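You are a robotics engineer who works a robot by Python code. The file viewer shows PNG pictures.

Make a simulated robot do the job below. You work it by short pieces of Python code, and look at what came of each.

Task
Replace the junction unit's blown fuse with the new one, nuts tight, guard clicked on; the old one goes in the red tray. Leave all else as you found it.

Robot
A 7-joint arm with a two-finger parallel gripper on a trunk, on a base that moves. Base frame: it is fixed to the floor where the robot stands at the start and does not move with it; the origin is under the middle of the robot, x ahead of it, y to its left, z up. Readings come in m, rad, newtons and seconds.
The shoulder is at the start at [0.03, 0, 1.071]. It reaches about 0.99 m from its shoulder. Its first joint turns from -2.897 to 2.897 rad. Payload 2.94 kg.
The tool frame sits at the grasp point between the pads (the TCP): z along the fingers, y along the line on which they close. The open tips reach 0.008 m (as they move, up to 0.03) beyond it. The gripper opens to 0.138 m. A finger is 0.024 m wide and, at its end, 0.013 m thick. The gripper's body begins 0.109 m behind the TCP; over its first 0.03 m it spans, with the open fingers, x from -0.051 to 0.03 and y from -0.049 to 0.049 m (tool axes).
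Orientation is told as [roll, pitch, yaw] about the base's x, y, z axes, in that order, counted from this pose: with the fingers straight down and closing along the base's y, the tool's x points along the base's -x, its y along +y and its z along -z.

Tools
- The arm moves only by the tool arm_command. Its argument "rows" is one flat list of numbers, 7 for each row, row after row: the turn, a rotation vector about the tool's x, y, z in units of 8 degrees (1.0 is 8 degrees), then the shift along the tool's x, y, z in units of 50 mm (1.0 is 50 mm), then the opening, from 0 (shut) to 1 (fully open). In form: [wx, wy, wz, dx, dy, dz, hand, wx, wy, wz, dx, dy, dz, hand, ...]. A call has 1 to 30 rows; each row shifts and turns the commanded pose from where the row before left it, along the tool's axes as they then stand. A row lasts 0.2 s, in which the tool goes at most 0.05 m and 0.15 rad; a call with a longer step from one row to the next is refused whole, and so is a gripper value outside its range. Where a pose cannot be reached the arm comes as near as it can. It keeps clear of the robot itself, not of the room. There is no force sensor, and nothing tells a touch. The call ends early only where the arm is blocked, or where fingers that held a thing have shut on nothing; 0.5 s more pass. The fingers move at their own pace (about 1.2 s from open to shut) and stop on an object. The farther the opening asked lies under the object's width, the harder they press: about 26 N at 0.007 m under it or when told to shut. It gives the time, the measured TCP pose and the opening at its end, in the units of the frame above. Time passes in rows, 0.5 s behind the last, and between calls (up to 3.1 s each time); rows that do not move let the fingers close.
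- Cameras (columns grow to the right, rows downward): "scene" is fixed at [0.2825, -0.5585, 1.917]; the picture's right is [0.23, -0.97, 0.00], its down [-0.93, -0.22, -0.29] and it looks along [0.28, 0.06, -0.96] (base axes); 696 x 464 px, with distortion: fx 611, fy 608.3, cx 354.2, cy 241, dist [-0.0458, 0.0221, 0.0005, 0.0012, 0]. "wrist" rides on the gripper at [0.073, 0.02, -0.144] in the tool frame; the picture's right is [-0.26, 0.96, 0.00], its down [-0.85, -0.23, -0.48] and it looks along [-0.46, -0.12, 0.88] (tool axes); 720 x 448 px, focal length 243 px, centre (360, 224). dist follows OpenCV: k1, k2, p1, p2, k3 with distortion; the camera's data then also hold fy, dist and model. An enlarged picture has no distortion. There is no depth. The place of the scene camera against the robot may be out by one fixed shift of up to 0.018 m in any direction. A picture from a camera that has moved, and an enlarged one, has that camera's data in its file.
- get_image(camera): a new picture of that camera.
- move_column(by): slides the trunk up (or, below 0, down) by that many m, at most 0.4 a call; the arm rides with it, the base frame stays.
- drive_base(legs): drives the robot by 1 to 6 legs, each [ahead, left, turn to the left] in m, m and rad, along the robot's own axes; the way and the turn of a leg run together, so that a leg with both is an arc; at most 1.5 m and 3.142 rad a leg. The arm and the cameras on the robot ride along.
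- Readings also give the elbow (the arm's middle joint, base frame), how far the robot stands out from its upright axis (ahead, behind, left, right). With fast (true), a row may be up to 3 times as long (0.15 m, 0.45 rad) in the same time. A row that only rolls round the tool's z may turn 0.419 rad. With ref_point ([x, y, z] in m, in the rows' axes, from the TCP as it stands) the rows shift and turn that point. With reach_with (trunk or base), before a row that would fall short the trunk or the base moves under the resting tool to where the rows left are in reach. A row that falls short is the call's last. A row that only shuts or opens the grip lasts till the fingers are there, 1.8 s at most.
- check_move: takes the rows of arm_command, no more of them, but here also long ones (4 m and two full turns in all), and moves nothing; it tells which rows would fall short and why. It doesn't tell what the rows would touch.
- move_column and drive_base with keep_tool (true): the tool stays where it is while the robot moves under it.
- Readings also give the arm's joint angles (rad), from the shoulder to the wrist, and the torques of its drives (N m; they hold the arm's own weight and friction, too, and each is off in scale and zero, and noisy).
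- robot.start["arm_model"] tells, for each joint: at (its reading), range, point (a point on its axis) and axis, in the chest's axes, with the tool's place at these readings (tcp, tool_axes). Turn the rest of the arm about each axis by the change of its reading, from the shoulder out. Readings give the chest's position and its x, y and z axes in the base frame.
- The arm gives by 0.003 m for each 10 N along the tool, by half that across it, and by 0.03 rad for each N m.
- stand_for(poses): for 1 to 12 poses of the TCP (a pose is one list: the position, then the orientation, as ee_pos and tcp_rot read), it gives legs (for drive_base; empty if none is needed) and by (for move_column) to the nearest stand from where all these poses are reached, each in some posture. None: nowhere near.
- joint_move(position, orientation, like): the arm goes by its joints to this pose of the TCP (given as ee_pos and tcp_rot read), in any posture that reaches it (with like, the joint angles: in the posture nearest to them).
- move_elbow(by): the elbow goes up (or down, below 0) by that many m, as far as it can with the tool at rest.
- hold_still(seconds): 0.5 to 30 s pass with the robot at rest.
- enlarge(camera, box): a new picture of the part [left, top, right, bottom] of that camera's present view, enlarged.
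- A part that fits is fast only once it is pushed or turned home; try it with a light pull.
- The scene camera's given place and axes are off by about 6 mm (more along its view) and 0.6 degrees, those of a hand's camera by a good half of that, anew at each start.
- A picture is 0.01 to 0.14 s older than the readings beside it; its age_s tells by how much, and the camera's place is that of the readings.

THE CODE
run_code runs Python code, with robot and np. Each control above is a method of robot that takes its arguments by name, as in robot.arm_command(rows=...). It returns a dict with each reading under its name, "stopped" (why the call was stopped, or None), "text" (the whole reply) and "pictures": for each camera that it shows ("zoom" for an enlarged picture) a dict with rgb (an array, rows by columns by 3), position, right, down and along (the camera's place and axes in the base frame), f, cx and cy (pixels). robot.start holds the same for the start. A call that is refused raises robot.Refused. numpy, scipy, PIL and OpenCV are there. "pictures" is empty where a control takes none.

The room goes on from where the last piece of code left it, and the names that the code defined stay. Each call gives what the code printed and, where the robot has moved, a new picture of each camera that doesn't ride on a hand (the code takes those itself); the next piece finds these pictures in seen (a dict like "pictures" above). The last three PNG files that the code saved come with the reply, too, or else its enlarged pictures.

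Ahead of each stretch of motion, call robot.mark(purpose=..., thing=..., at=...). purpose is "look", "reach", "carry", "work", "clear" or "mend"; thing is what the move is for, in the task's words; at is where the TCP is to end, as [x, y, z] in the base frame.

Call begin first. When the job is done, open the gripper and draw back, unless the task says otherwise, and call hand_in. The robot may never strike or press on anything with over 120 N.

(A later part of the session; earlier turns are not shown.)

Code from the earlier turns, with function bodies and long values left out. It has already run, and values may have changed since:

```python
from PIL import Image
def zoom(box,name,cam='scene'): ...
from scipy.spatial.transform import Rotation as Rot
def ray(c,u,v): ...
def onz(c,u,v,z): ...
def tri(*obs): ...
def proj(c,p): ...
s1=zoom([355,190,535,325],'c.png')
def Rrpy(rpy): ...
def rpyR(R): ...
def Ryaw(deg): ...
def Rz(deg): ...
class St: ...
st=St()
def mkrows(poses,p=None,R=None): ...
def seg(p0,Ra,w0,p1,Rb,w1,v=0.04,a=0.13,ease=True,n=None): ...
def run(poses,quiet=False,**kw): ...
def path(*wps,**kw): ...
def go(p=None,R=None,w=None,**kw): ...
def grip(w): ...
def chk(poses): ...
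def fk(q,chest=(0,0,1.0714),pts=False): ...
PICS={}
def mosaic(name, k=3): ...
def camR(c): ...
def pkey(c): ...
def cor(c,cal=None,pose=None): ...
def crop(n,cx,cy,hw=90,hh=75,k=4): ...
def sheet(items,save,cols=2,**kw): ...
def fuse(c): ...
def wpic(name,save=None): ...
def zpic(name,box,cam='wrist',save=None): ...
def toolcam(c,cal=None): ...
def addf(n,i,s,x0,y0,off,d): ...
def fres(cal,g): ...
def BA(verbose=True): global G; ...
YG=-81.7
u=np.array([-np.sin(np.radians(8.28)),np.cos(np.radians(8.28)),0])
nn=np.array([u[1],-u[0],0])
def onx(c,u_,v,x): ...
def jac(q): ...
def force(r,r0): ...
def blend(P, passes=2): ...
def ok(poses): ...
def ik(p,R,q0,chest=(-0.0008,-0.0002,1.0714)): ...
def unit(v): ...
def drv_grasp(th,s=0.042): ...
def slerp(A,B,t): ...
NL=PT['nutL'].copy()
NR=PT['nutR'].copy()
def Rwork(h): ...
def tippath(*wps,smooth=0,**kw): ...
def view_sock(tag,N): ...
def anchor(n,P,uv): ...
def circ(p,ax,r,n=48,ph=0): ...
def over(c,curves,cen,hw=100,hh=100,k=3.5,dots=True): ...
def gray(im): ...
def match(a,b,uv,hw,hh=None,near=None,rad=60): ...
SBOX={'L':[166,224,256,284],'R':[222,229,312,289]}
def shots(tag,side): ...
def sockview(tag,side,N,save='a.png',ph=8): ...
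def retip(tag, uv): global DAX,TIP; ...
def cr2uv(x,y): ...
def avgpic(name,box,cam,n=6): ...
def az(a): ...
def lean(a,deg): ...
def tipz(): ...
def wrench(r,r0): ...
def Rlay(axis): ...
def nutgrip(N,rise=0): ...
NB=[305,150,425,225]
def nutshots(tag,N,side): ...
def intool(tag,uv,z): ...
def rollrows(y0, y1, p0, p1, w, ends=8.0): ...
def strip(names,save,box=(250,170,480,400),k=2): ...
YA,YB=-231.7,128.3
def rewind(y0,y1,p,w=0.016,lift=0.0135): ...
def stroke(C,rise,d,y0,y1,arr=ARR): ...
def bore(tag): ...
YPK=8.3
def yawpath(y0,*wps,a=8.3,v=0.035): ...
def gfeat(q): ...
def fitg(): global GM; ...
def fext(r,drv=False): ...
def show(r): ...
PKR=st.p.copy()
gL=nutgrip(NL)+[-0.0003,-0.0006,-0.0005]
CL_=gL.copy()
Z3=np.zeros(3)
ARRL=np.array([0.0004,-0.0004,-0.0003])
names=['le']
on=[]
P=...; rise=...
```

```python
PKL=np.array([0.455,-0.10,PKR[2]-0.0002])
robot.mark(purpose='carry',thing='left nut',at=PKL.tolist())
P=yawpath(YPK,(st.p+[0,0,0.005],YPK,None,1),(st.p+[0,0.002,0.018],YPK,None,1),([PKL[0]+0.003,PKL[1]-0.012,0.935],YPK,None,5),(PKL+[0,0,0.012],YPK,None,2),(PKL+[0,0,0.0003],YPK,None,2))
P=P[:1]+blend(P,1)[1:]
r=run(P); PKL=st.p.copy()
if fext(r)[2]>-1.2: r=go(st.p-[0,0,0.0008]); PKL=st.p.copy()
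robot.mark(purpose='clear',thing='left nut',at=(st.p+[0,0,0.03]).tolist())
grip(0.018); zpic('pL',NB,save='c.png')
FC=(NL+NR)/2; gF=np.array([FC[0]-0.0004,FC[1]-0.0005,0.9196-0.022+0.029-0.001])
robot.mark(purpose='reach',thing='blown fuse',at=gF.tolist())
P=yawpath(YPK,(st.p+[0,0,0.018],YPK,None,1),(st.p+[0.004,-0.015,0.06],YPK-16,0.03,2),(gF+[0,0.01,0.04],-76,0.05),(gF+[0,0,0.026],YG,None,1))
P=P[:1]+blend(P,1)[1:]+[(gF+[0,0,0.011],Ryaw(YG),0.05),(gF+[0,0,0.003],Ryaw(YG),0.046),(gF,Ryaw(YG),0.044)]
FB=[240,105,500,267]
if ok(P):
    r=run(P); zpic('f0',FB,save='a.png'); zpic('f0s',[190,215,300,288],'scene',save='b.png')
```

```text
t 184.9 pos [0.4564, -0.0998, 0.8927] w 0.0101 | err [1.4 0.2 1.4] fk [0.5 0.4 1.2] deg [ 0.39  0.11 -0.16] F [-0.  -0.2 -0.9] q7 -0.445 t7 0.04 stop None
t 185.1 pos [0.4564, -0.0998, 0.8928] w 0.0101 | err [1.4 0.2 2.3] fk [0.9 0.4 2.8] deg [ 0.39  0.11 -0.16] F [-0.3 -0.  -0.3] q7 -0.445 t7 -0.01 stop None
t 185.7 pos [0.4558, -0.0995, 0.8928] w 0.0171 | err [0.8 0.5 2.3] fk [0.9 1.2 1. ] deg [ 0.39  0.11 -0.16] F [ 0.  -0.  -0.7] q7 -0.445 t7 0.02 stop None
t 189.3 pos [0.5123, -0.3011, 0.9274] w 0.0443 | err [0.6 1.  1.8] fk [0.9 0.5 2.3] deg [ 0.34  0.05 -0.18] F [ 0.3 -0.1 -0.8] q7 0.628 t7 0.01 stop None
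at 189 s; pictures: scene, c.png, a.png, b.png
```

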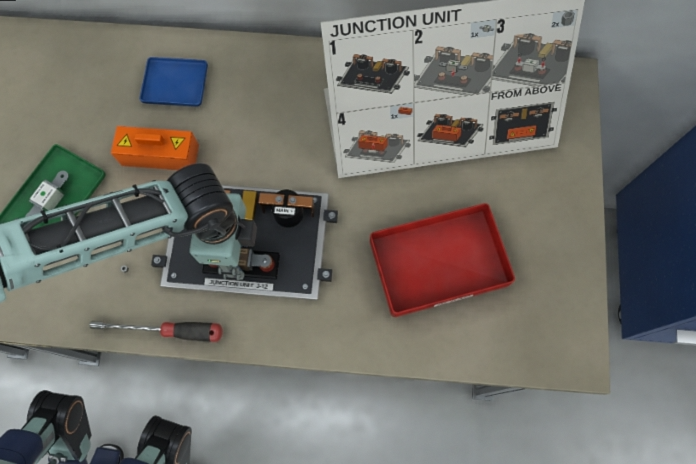

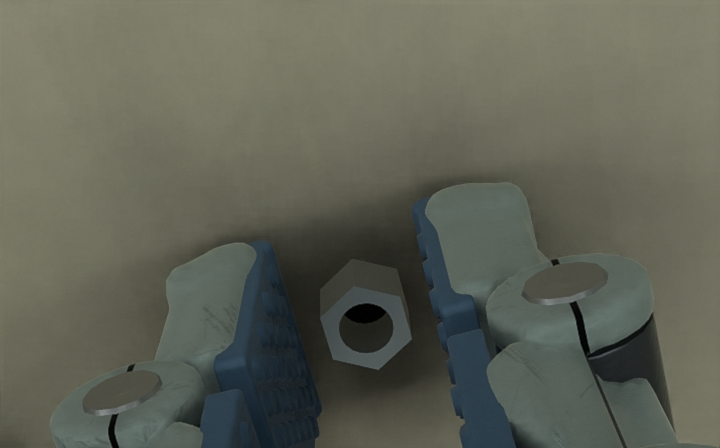

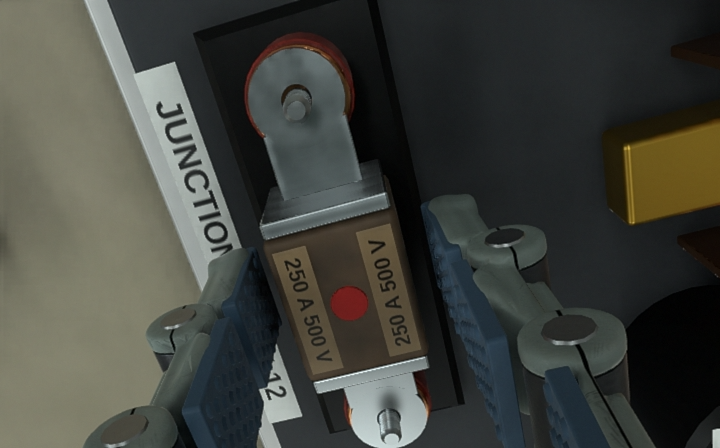

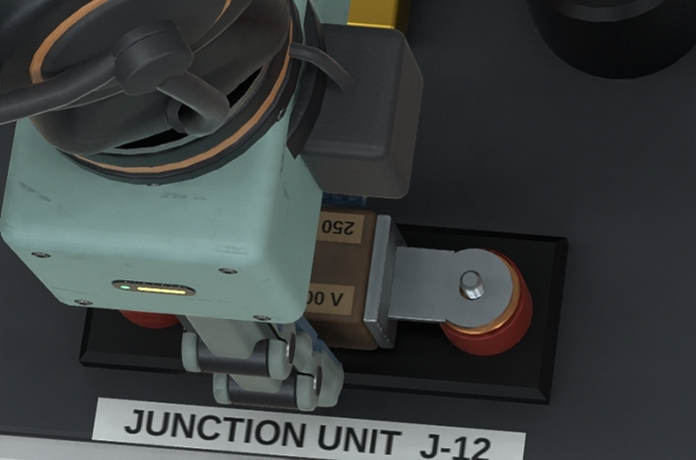

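```python
s1['cam']='scene';PICS['s1']=s1
print(tri((cor('s1'),172,416),(cor('m2'),1121,986),(cor('m1'),1109,962)),tri((cor('s1'),98,150),(cor('m1'),1347,935)))
zr=0.897; TC=[onz(cor('s1'),*uv,zr) for uv in [(170,420),(95,147),(492,43),(587,308)]]; print(np.array(TC))
ea=unit(TC[1]-TC[0]); eb=unit(TC[3]-TC[0])
for a_,b_ in [(0.06,0.07),(0.07,0.08)]:
    pt=TC[0]+ea*a_+eb*b_; pt[2]=0.908
    for yaw,tilt in [(-52,15),(-52,20),(-52,25),(-52,30)]:
        Rr=Rrpy([0,np.radians(tilt),np.radians(yaw)])
        print(pt,yaw,tilt,ik(pt,Rr,np.array([0.9,1.2,0,0.5,0,1.2,0]))[1].round(3),ik(pt+[-0.01,0.01,0.06],Rr,np.array([0.9,1.2,0,0.5,0,1.2,0])))
```

```text
(array([ 0.482 , -0.5794,  0.902 ]), [0.0003515914394221489, 0.0003551849177518673, 0.00023405900706895174]) (array([ 0.6099, -0.5131,  0.8982]), [0.0007285766428538315, 0.0007285766428538113])
[[ 0.4804 -0.5789  0.897 ]
 [ 0.6109 -0.5116  0.897 ]
 [ 0.7137 -0.7022  0.897 ]
 [ 0.5837 -0.7723  0.897 ]]
[ 0.5667 -0.6131  0.908 ] -52 15 13.354 (array([0.8574, 1.2671, 0.0046, 0.192 , 0.01  , 1.6537, 0.0545]), np.float64(13.081609732192108))
[ 0.5667 -0.6131  0.908 ] -52 20 15.102 (array([0.8588, 1.2705, 0.0019, 0.192 , 0.0175, 1.7007, 0.0546]), np.float64(14.817008882585997))
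[ 0.5667 -0.6131  0.908 ] -52 25 16.844 (array([ 0.8601,  1.2747, -0.0014,  0.192 ,  0.0256,  1.7481,  0.0551]), np.float64(16.541682177222846))
[ 0.5667 -0.6131  0.908 ] -52 30 18.577 (array([ 0.8617,  1.2798, -0.001 ,  0.192 ,  0.0305,  1.7961,  0.0564]), np.float64(18.253082782697486))
[ 0.5803 -0.6174  0.908 ] -52 15 14.247 (array([0.8497, 1.2691, 0.0114, 0.192 , 0.0059, 1.6313, 0.0641]), np.float64(13.966902257388647))
[ 0.5803 -0.6174  0.908 ] -52 20 15.997 (array([0.8512, 1.2721, 0.008 , 0.192 , 0.0149, 1.6784, 0.0642]), np.float64(15.70555145207586))
[ 0.5803 -0.6174  0.908 ] -52 25 17.741 (array([0.8528, 1.2759, 0.0053, 0.192 , 0.0233, 1.7259, 0.0649]), np.float64(17.434510888688337))
[ 0.5803 -0.6174  0.908 ] -52 30 19.478 (array([0.8546, 1.2805, 0.0039, 0.192 , 0.0307, 1.7739, 0.0663]), np.float64(19.151266750883316))
at 189 s; pictures: none, as the robot has not moved
```

```python
for a_,b_ in [(0.055,0.075),(0.07,0.08)]:
    pt=TC[0]+ea*a_+eb*b_; pt[2]=0.908
    for yaw,tilt in [(-55,15),(-55,20),(-55,25),(-55,30)]:
        Rr=Rrpy([0,-np.radians(tilt),np.radians(yaw)])
        tcp=pt-Rr@[0,0,0.022]; tcp[2]=0.908
        print(tcp,yaw,tilt,ik(tcp,Rr,np.array([0.9,1.2,0,0.5,0,1.2,0]))[1].round(3),ik(tcp+[-0.015,0.02,0.06],Rr,np.array([0.9,1.2,0,0.5,0,1.2,0])))
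```

```text
[ 0.5613 -0.6152  0.908 ] -55 15 2.722 (array([ 0.8439,  1.2589, -0.0119,  0.192 , -0.0183,  1.3933,  0.1141]), np.float64(1.6652234378736368))
[ 0.5603 -0.6137  0.908 ] -55 20 0.862 (array([ 0.836 ,  1.1731, -0.0268,  0.3694, -0.0164,  1.2525,  0.1203]), np.float64(0.000154979653082423))
[ 0.5593 -0.6122  0.908 ] -55 25 0.0 (array([ 0.821 ,  0.9907, -0.0428,  0.7513, -0.0198,  0.9668,  0.131 ]), np.float64(0.00017673854183151974))
[ 0.5583 -0.6108  0.908 ] -55 30 0.0 (array([ 0.8037,  0.8971, -0.0619,  0.9608, -0.0242,  0.7651,  0.1434]), np.float64(0.0002352096392837044))
[ 0.577  -0.6127  0.908 ] -55 15 3.363 (array([ 0.8259,  1.2619, -0.008 ,  0.1921, -0.027 ,  1.3769,  0.133 ]), np.float64(2.294941702919758))
[ 0.576  -0.6112  0.908 ] -55 20 1.511 (array([ 0.8196,  1.2635, -0.0253,  0.1922, -0.0233,  1.3306,  0.1383]), np.float64(0.42723220009425933))
[ 0.5749 -0.6098  0.908 ] -55 25 0.0 (array([ 0.8025,  1.0404, -0.0455,  0.6559, -0.0248,  1.0137,  0.1516]), np.float64(0.00014921629059494497))
[ 0.574  -0.6084  0.908 ] -55 30 0.0 (array([ 0.7832,  0.9332, -0.0671,  0.8929, -0.03  ,  0.7984,  0.1663]), np.float64(0.0002259154960882494))
at 189 s; pictures: none, as the robot has not moved
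```

```python
robot.mark(purpose='reach',thing='blown fuse',at=gF.tolist())
grip(0.0); zpic('f1',FB,save='a.png'); zpic('f1L',[287,105,407,180]); zpic('f1R',[320,215,440,290])
pRed=np.array([0.5605,-0.6135,0.9075]); RRed=Rrpy([0,-np.radians(24),np.radians(-58)])
robot.mark(purpose='carry',thing='blown fuse',at=pRed.tolist())
r=run(path((gF+[0.0002,0.0002,0.018],None,None,dict(n=3)))); zpic('f2',FB,save='b.png'); zpic('f2L',[287,105,407,180]); zpic('f2R',[320,215,440,290]);
P=blend(path((gF+[0.003,-0.02,0.05],slerp(st.R,RRed,0.05),None,dict(n=2)),(pRed+[-0.004,0.006,0.062],RRed,None,dict(v=0.038)),(pRed+[0,0,0.012],RRed,None,dict(n=3)),(pRed+[0,0,0.001],RRed,None,dict(n=2)),ease=False),1); print(ok(P))
```

```text
t 190.1 pos [0.5124, -0.301, 0.9275] w 0.0321 | err [0.7 1.1 1.9] fk [-0.2  0.5  1.6] deg [ 0.28  0.1  -0.18] F [ 0.5 -0.2 -1.6] q7 0.628 t7 0.07 stop None
t 191.3 pos [0.512, -0.3023, 0.9448] w 0.0321 | err [ 0.1 -0.4  1.2] fk [0.1 0.4 2.1] deg [ 0.28  0.1  -0.18] F [-0.1 -0.   1.1] q7 0.637 t7 0.01 stop None
True
at 191 s; pictures: scene, a.png, b.png
```

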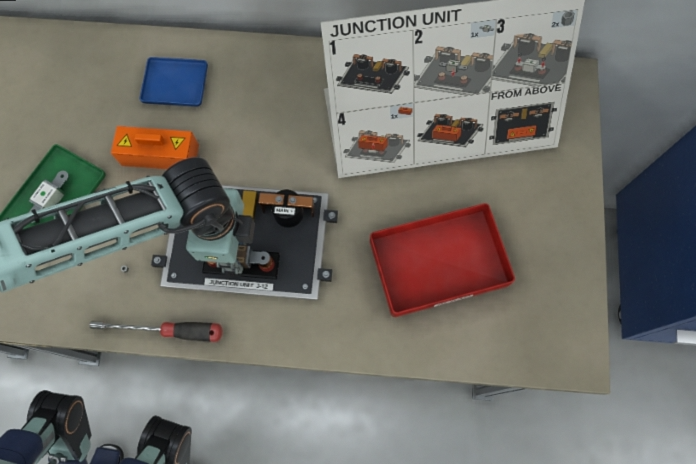

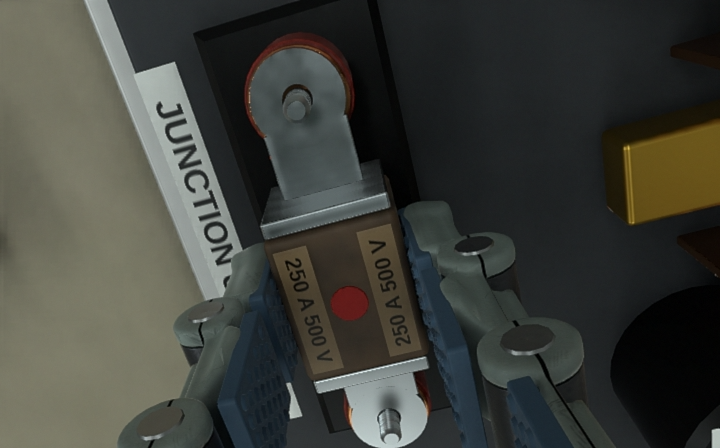

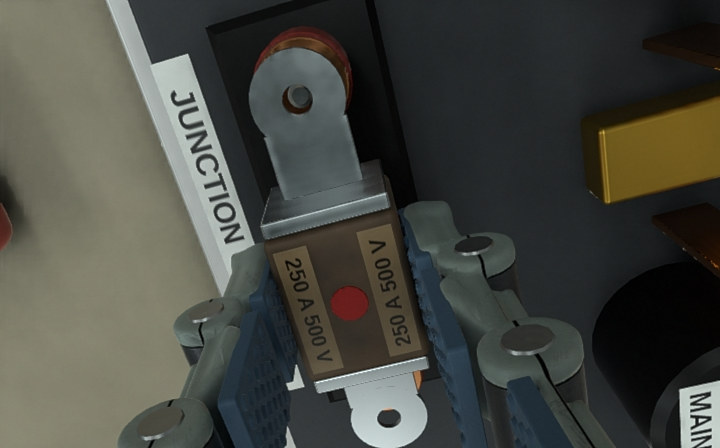

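```python
r=run(P); print(fext(r,False)); wpic('red1','a.png')
zpic('s_new',[0,150,130,237],'scene',save='b.png'); zpic('s_studs',[195,228,290,291],'scene','c.png');
```

```text
t 194.8 pos [0.5611, -0.6126, 0.9088] w 0.0321 | err [0.6 0.9 0.3] fk [0.4 1.3 1.1] deg [ 0.13 -0.11  0.03] F [-0.2 -0.   1. ] q7 0.108 t7 0.07 stop None
[-0.2227 -0.0093  1.7056]
at 195 s; pictures: scene, a.png, b.png, c.png
```

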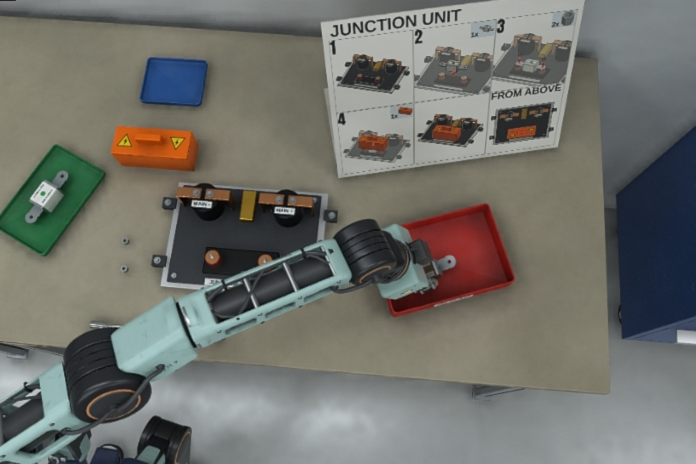

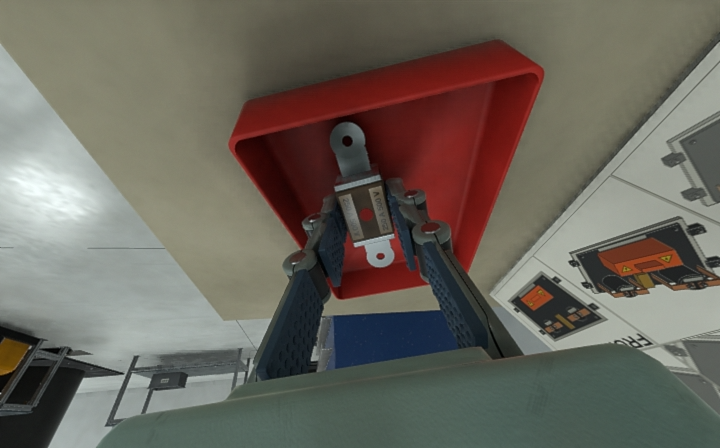

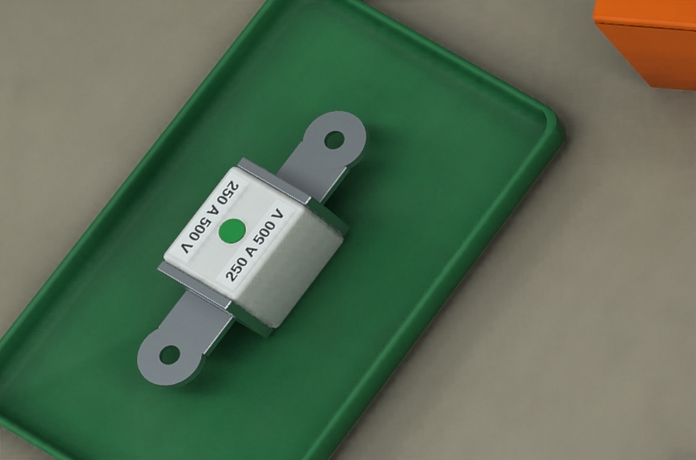

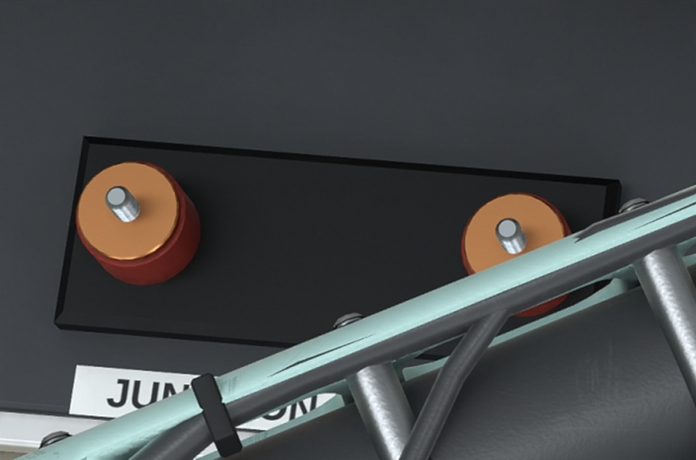

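```python
for i in range(2):
    r=go(st.p-[0,0,0.002]); f=fext(r)[2]; print(f)
    if f<0.3: break
robot.mark(purpose='clear',thing='blown fuse',at=(st.p+[-0.01,0.015,0.06]).tolist())
run([(st.p,st.R,0.031),(st.p,st.R,0.036),(st.p,st.R,0.05)]); wpic('red2','c.png')
h1,h2=onz(cor('s_new'),334,140,0.881),onz(cor('s_new'),169,355,0.881); NF=(h1+h2)/2; YN=np.degrees(np.arctan2(*(h1-h2)[[1,0]])); print(NF,YN,np.linalg.norm(h1-h2),onz(cor('s_new'),232,231,0.896))
gN=np.array([NF[0]-0.0004,NF[1]-0.0005,0.896+0.0045])
robot.mark(purpose='reach',thing='new fuse',at=gN.tolist())
P=blend(path((st.p+[-0.012,0.018,0.06],None,None,dict(n=3)),([0.535,-0.45,0.995],slerp(st.R,Ryaw(YN),0.4),0.052,dict(v=0.04)),([gN[0]-0.003,gN[1]-0.1,0.995],slerp(st.R,Ryaw(YN),0.95),0.056,dict(v=0.046)),(gN+[0,0,0.04],Ryaw(YN),0.056,dict(v=0.03)),ease=False),1)
if ok(P):
    r=run(P); zpic('nf0',FB,save='a.png'); zpic('s_red',[355,190,535,325],'scene','b.png')
```

```text
t 195.1 pos [0.5613, -0.6128, 0.9082] w 0.0321 | err [0.8 0.7 1.7] fk [-0.2  0.5  3.8] deg [0.24 0.03 0.01] F [-0.5  0.3  0.1] q7 0.11 t7 0.0 stop None
0.8281080411080506
t 195.5 pos [0.5611, -0.6127, 0.9082] w 0.0321 | err [0.6 0.8 3.7] fk [-0.7  0.   4.5] deg [0.24 0.03 0.01] F [-0.  -0.4 -3.8] q7 0.108 t7 0.02 stop None
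-3.110233247693024
t 196.7 pos [0.562, -0.6135, 0.9059] w 0.0499 | err [1.5 0.  1.4] fk [0.2 1.1 0.5] deg [ 0.31  0.13 -0.13] F [ 0.3 -0.3 -0.3] q7 0.11 t7 0.04 stop None
[0.5517 0.0818 0.881 ] -16.734950620661 0.0924404120054132 [0.5517 0.0814 0.896 ]
t 201.4 pos [0.5521, 0.0829, 0.9438] w 0.0563 | err [0.8 1.6 3.3] fk [0.4 1.3 2.9] deg [ 0.04 -0.25 -0.28] F [ 0.4  0.3 -1. ] q7 0.377 t7 -0.01 stop None
at 201 s; pictures: scene, c.png, a.png, b.png
```

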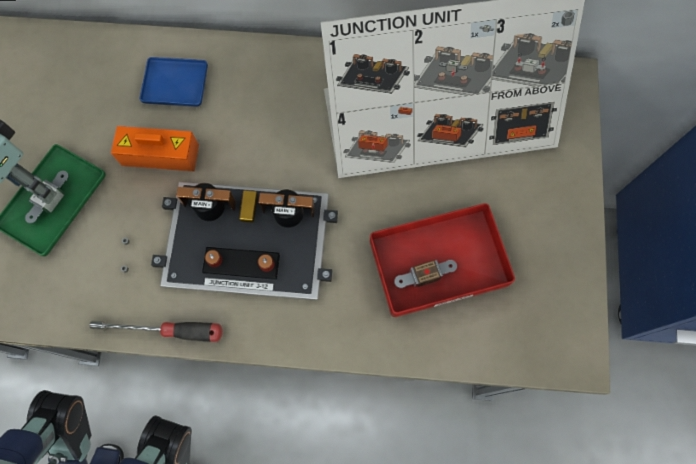

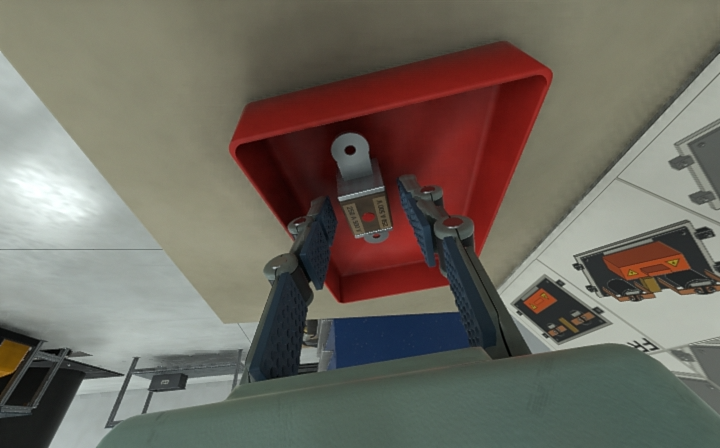

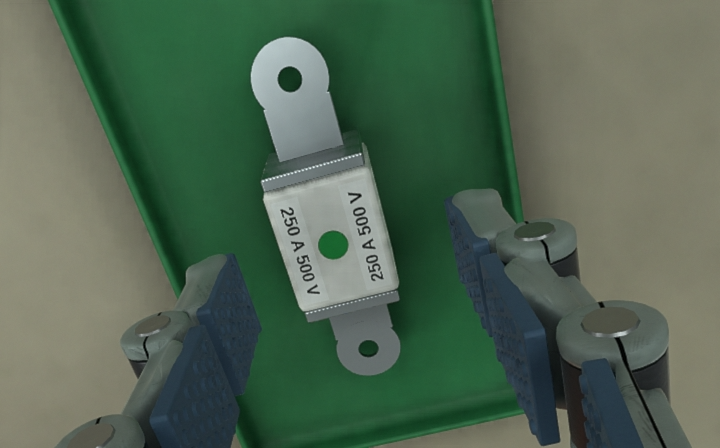

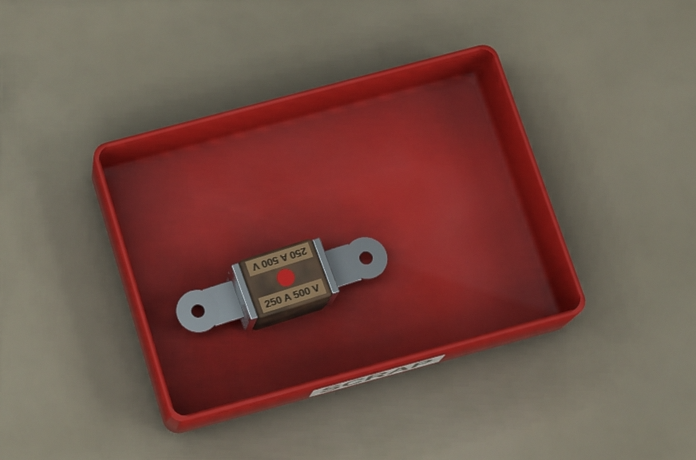

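```python
def fusepose(tag,a,b,L=0.092):
    o=toolcam(tag)['position']; A_=intool(tag,a,0.03);B_=intool(tag,b,0.03); s=L/np.linalg.norm(A_-B_); A_=o+(A_-o)*s;B_=o+(B_-o)*s
    return (A_+B_)/2,np.degrees(np.arctan2((A_-B_)[1],(A_-B_)[0]))
po,ao=fusepose('f2',(297,98.5),(389,417)); pn,an=fusepose('nf0',(290,79),(368.5,348.5)); print(po,ao,pn,an)
print(intool('f2',(349.5,303),po[2]-0.0145),intool('nf0',(333,245),pn[2]-0.0145))
tgt=st.p+st.R@(pn-[0,0,po[2]]); print(tgt,gN,PICS['nf0']['tp']+PICS['nf0']['tR']@pn)
if np.linalg.norm(tgt-gN)<0.005:
    robot.mark(purpose='reach',thing='new fuse',at=tgt.tolist())
    go(tgt,Ryaw(YN-an),0.044,v=0.02); grip(0.0); zpic('nf1',FB,save='a.png')
```

```text
[0.0009 0.0001 0.0196] -0.26139494027798343 [ 0.0001 -0.0043  0.0623] -0.3459925392869503
[ 0.0007 -0.      0.0051] [-0.0002 -0.0044  0.0478]
[0.55   0.0772 0.8978] [0.5513 0.0813 0.9005] [0.5516 0.0793 0.881 ]
at 201 s; pictures: none, as the robot has not moved
```

```python
tgt=np.array([0.5503,0.0775,0.8982])
robot.mark(purpose='reach',thing='new fuse',at=tgt.tolist())
go(tgt,Ryaw(YN-an),0.044,v=0.02); grip(0.0); zpic('nf1',FB,save='a.png');
```

```text
t 202.7 pos [0.5523, 0.0787, 0.9009] w 0.043 | err [2.  1.2 2.7] fk [1.5 1.2 3.3] deg [ 0.05 -0.25 -0.11] F [-0.2 -0.2 -0.3] q7 0.353 t7 0.04 stop None
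t 203.5 pos [0.5524, 0.0786, 0.9009] w 0.0321 | err [2.1 1.1 2.7] fk [1.5 1.2 3.3] deg [ 0.05 -0.25 -0.11] F [ 0.  -0.1 -1.6] q7 0.353 t7 0.03 stop None
at 204 s; pictures: scene, a.png
```

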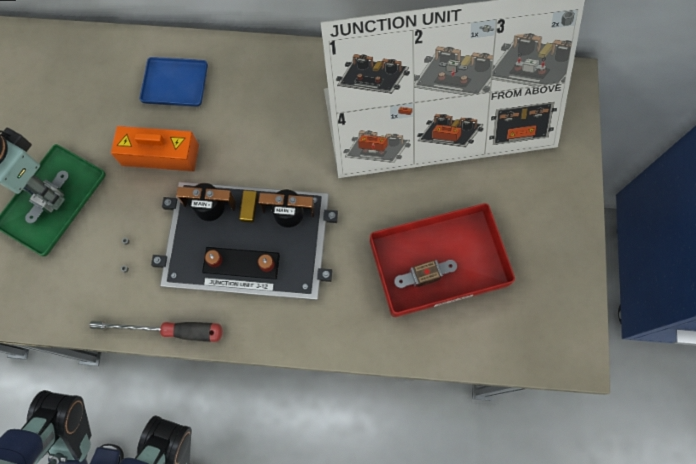

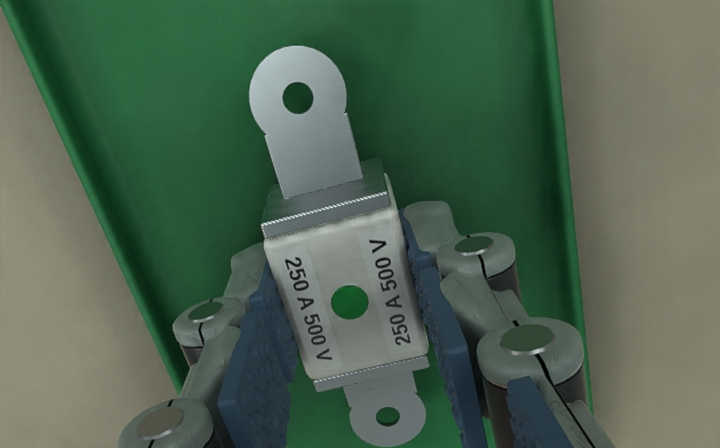

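```python
pn,an=fusepose('nf1',(298,97.5),(388,416)); print(pn,an)
robot.mark(purpose='carry',thing='new fuse',at=gF.tolist())
y0=np.degrees(rpyR(st.R)[2])
P=yawpath(y0,(st.p+[0,0,0.008],y0,None,1),(st.p+[0,-0.005,0.045],y0-5,None,2),([0.54,-0.01,0.975],y0-25,None,3),(gF+[0,0.012,0.048],YG+2,None,8),(gF+[0,0,0.028],YG,None,1),(gF+[0,0,0.017],YG,None,1))
P=P[:1]+blend(P,1)[1:]
if ok(P):
    r=run(P); zpic('nf2',FB,save='a.png'); zpic('nf2L',[287,105,407,180]); zpic('nf2R',[320,215,440,290]); zpic('nf2s',[190,215,300,288],'scene',save='c.png')
    Image.fromarray(np.vstack([np.hstack([PICS[a]['rgb'] for a in row]) for row in (('f1L','nf2L'),('f1R','nf2R'))])).save('b.png')
```

```text
[0.001  0.0001 0.02  ] 0.038934793232143376
t 207.2 pos [0.513, -0.3008, 0.9437] w 0.0321 | err [1.3 1.3 1.1] fk [-0.2 -0.   1.2] deg [-0.01  0.06 -0.06] F [ 0.  -0.3  0.3] q7 0.642 t7 0.01 stop None
at 207 s; pictures: scene, a.png, c.png, b.png
```

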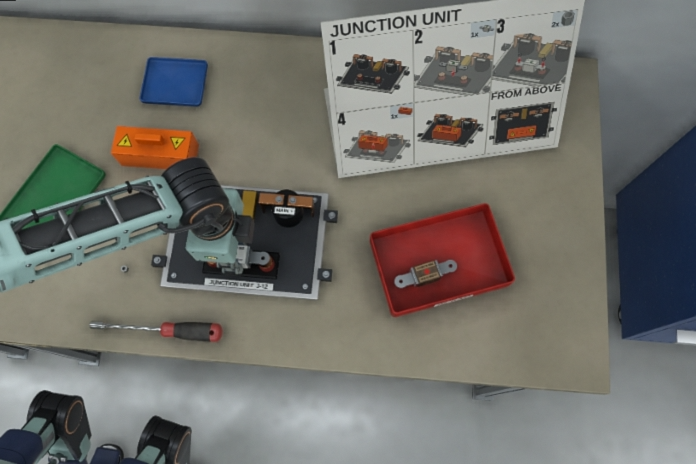

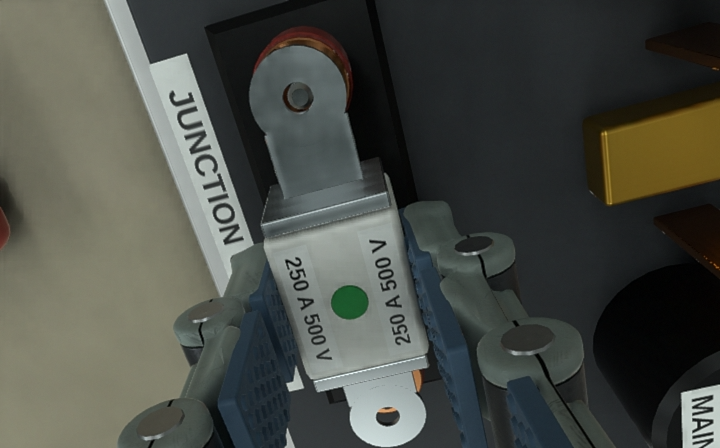

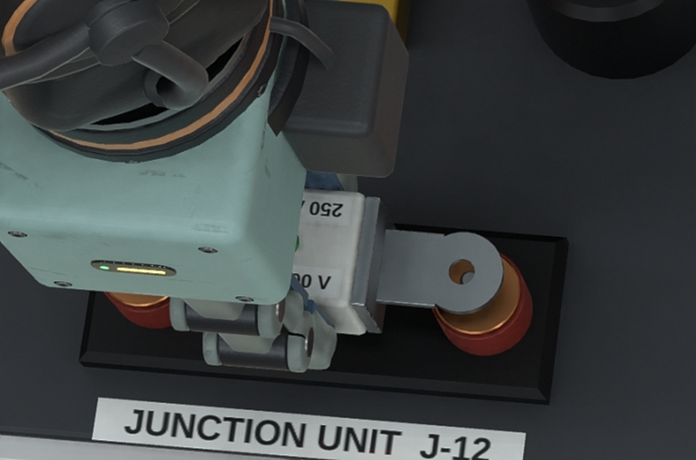

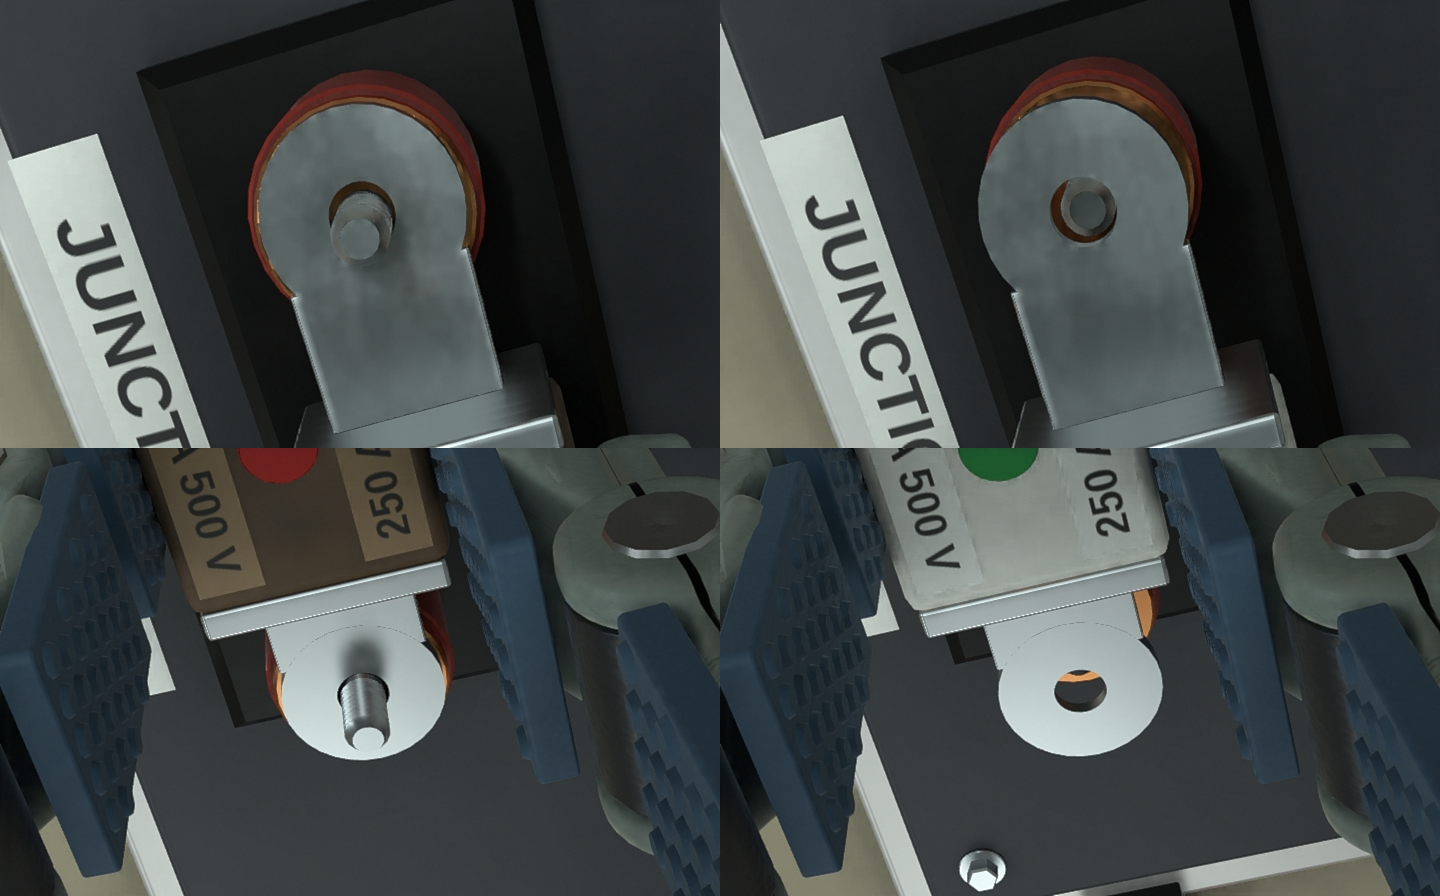

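```python
print(intool('nf2L',(368,210),0.0275)-intool('nf2L',(363.5,210),0.020), NR-onz(cor('nf2s'),461,271,0.923))
gF2=gF-0.0011*u-0.00015*nn
r=run(path((gF2+[0,0,0.014],Ryaw(YG-0.15),None,dict(n=1)),(gF2+[0,0,0.005],None,None,dict(n=3,ease=False))))
zpic('nf3L',[287,105,407,180]); zpic('nf3R',[320,215,440,290]); f=fext(r); print(f)
if f[2]>-2:
    r=run(path((gF2+[0,0,-0.0008],None,None,dict(n=2)))); print(fext(r))
zpic('nf4L',[287,105,407,180]); zpic('nf4R',[320,215,440,290])
Image.fromarray(np.vstack([np.hstack([PICS[a]['rgb'] for a in row]) for row in (('nf3L','nf4L'),('nf3R','nf4R'))])).save('b.png')
```

```text
[-0.0013 -0.0002  0.0075] [-0.0001 -0.0013 -0.0075]
t 208.3 pos [0.5125, -0.3014, 0.931] w 0.0321 | err [0.8 1.8 0.4] fk [0.4 0.8 1.1] deg [-0.01  0.06  0.09] F [ 0.2 -0.1 -0.1] q7 0.637 t7 0.03 stop None
[ 0.2185 -0.0489  0.5983]
t 208.9 pos [0.5123, -0.3029, 0.9263] w 0.0321 | err [0.6 0.3 1.5] fk [1.  0.5 2.5] deg [-0.06  0.05  0.09] F [ 0.1 -0.3 -2.4] q7 0.635 t7 0.05 stop None
[ 0.0465 -0.2577 -1.7197]
at 209 s; pictures: scene, b.png
```

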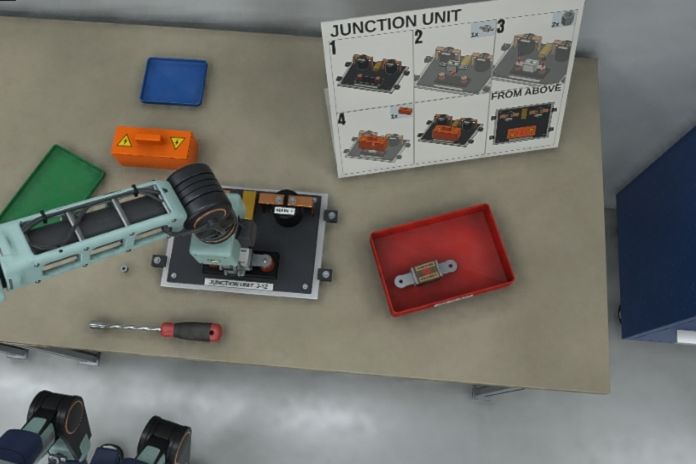

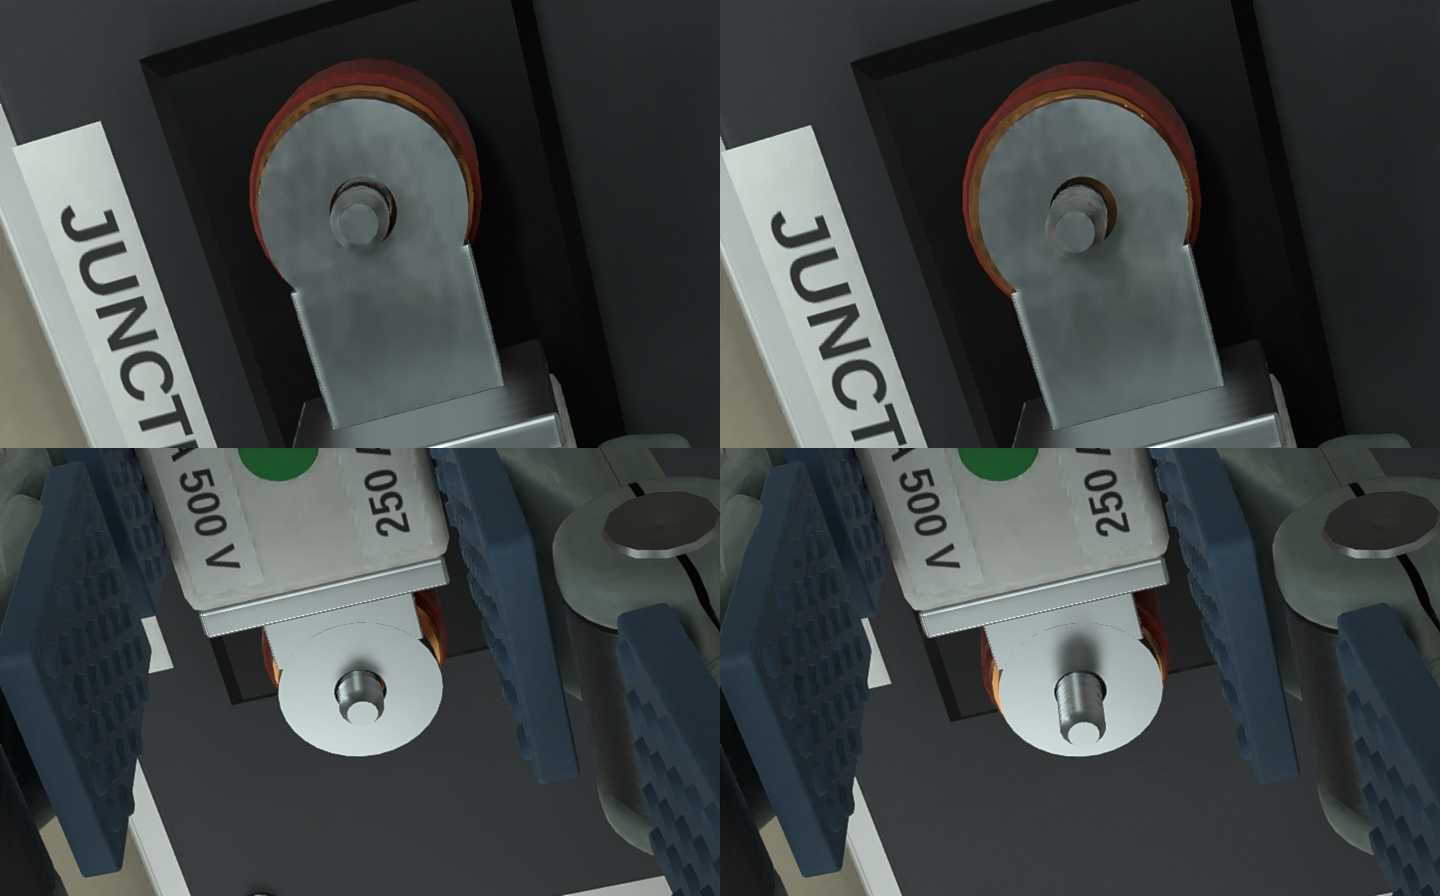

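```python
robot.mark(purpose='clear',thing='new fuse',at=(st.p+[0,0,0.04]).tolist())
grip(0.046); zpic('nf5',FB,save='c.png')
robot.mark(purpose='reach',thing='left nut',at=PKL.tolist())
P=yawpath(YG,(st.p+[0,0,0.012],YG,None,1),(st.p+[0,0,0.034],YG,None,1),(st.p+[-0.003,0.015,0.045],YG+8,None,1),(PKL+[0.002,-0.012,0.05],YPK-8,0.022,9),(PKL+[0,0,0.02],YPK,0.02,1),(PKL+[0,0,0.006],YPK,0.02,1),(PKL,YPK,0.02,1))
P=P[:2]+blend(P,1)[2:]
if ok(P):
    r=run(P); zpic('pL2',NB,save='a.png'); zpic('s_f',[195,228,290,291],'scene','b.png')
```

```text
t 209.7 pos [0.513, -0.3019, 0.9262] w 0.0467 | err [1.3 1.3 1.4] fk [0.2 0.6 0.1] deg [ 0.06  0.01 -0.08] F [-0.1  0.  -0.4] q7 0.634 t7 0.04 stop None
t 213.2 pos [0.4566, -0.0995, 0.8933] w 0.0204 | err [1.6 0.5 2.8] fk [0.6 1.2 0.2] deg [ 0.14 -0.15 -0.28] F [-0.4  0.1  0.4] q7 -0.442 t7 0.06 stop None
at 213 s; pictures: scene, c.png, a.png, b.png
```

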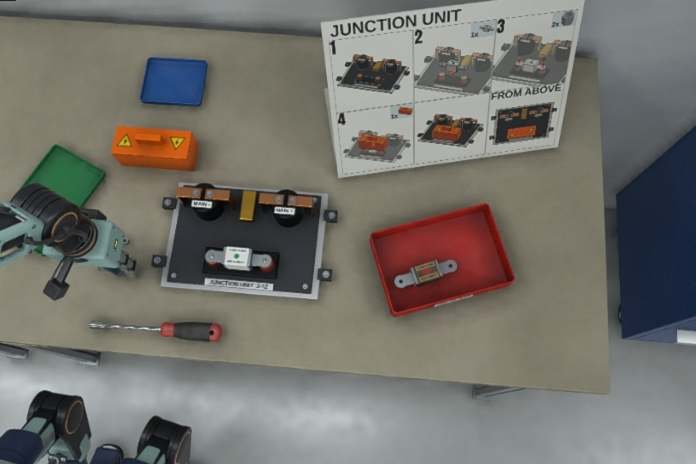

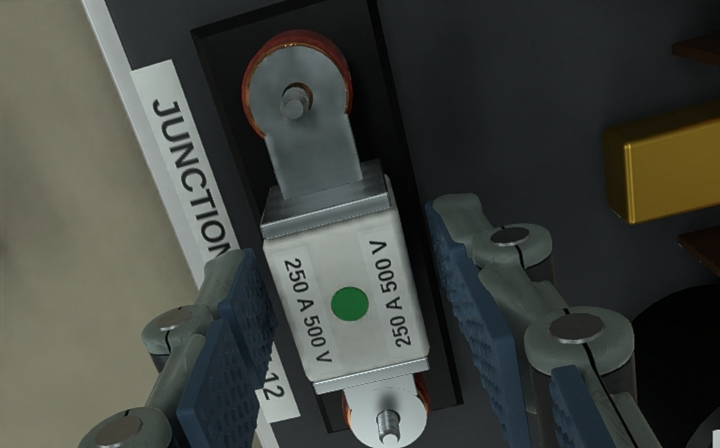

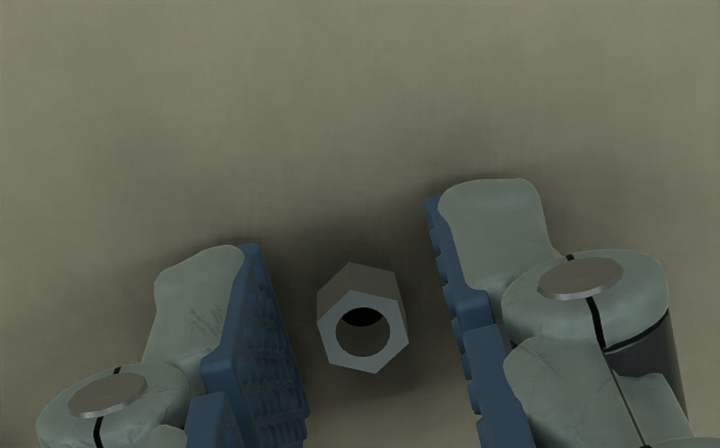

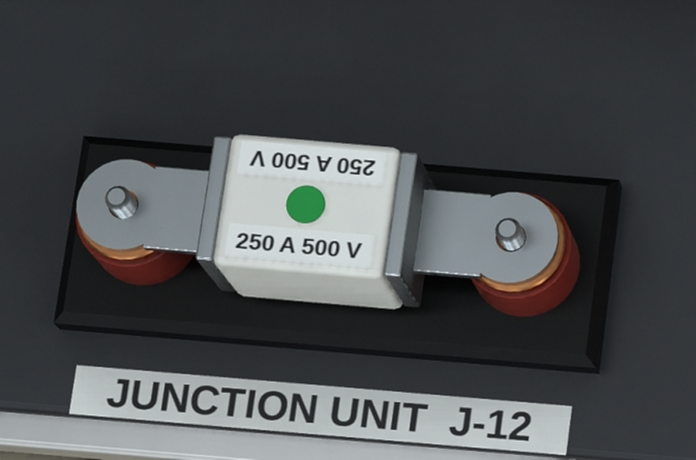

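```python
grip(0.0); zpic('hl0',NB)
robot.mark(purpose='carry',thing='left nut',at=(CL_+[0,0,0.005]).tolist())
hov=CL_+[0,0,0.0122]
P=yawpath(YPK,(st.p+[0,0,0.012],YPK+4,None,1),(st.p+[0.004,-0.015,0.055],YPK+28,None,3),(hov+[-0.002,0.006,0.016],YB-8,None,11),(hov+[0,0,0.005],YB,None,1),(hov,YB,None,1))
P=P[:1]+blend(P,1)[1:]
if ok(P):
    r=run(P); zpic('hl1',NB)
    Image.fromarray(np.hstack([PICS[a]['rgb'] for a in ('le3','hl1')])).save('b.png'); strip(['le3','hl0','hl1'],'a.png')
    print(PICS['hl1']['tp']-NL,PICS['le3']['tp']-NL)
```

```text
t 213.9 pos [0.4566, -0.0994, 0.8938] w 0.01 | err [1.6 0.6 3.3] fk [1.5 0.7 1.6] deg [ 0.14 -0.15 -0.39] F [-0.1 -0.1 -0.8] q7 -0.442 t7 0.05 stop None
t 217.8 pos [0.5078, -0.2571, 0.9488] w 0.01 | err [ 2.6 -0.5  1.2] fk [1.6 0.4 1.6] deg [ 0.13 -0.26 -0.24] F [ 0.   0.  -0.4] q7 -2.662 t7 0.03 stop None
[ 0.0014 -0.      0.0332] [-0.0003 -0.      0.0251]
at 218 s; pictures: scene, b.png, a.png
```

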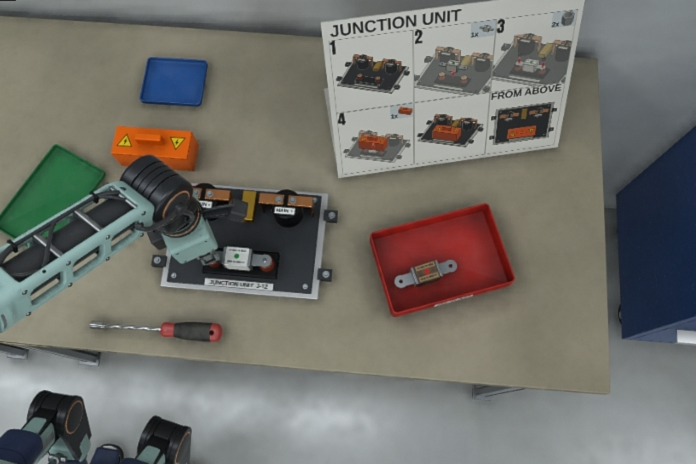

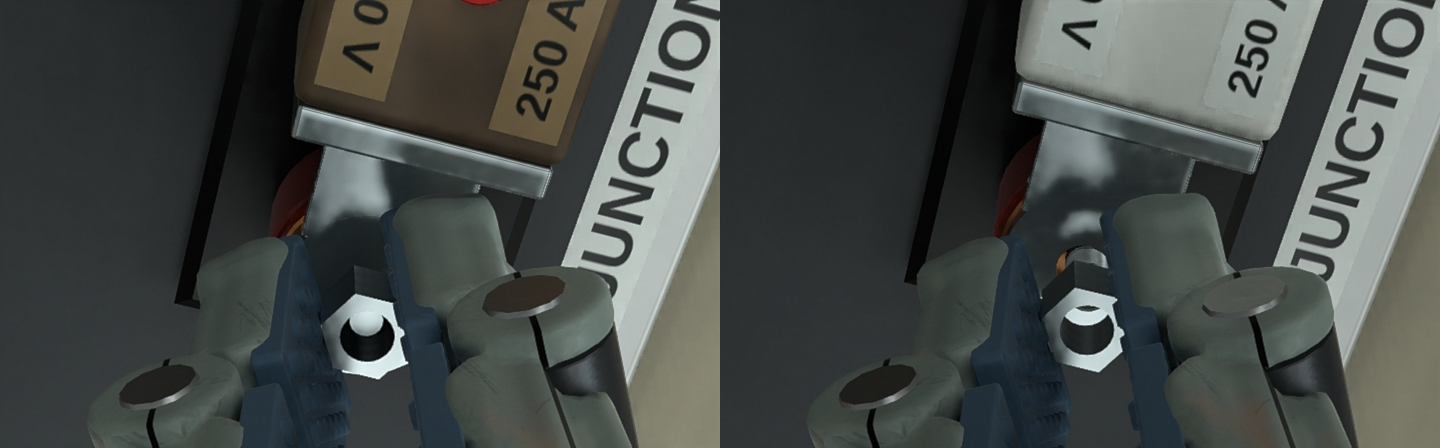

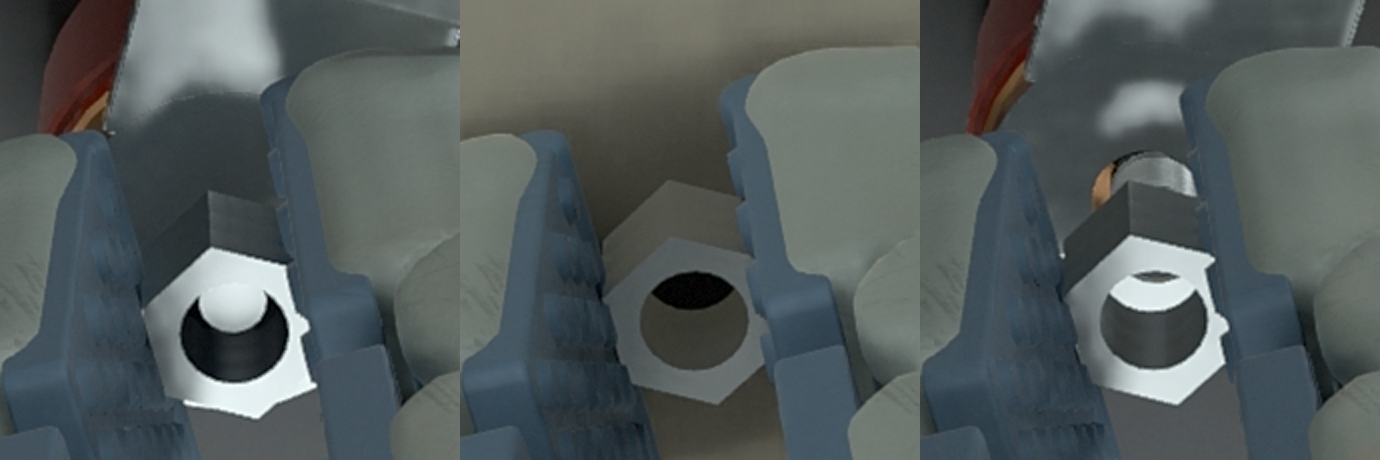

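```python
r=run(path((CL_+[-0.0003,0,0.0042],None,None,dict(n=3)))); zpic('hl2',NB); print(bore('hl2'))
strip(['le3','hl1','hl2'],'a.png')
```

```text
t 218.8 pos [0.5057, -0.2576, 0.9443] w 0.01 | err [ 0.8 -1.   4.7] fk [1.2 0.2 3.9] deg [-0.   -0.37 -0.3 ] F [ 0.1  1.3 -7.5] q7 -2.658 t7 0.1 stop None
(array([366.  , 328.55]), 4.95)
at 219 s; pictures: scene, a.png
```

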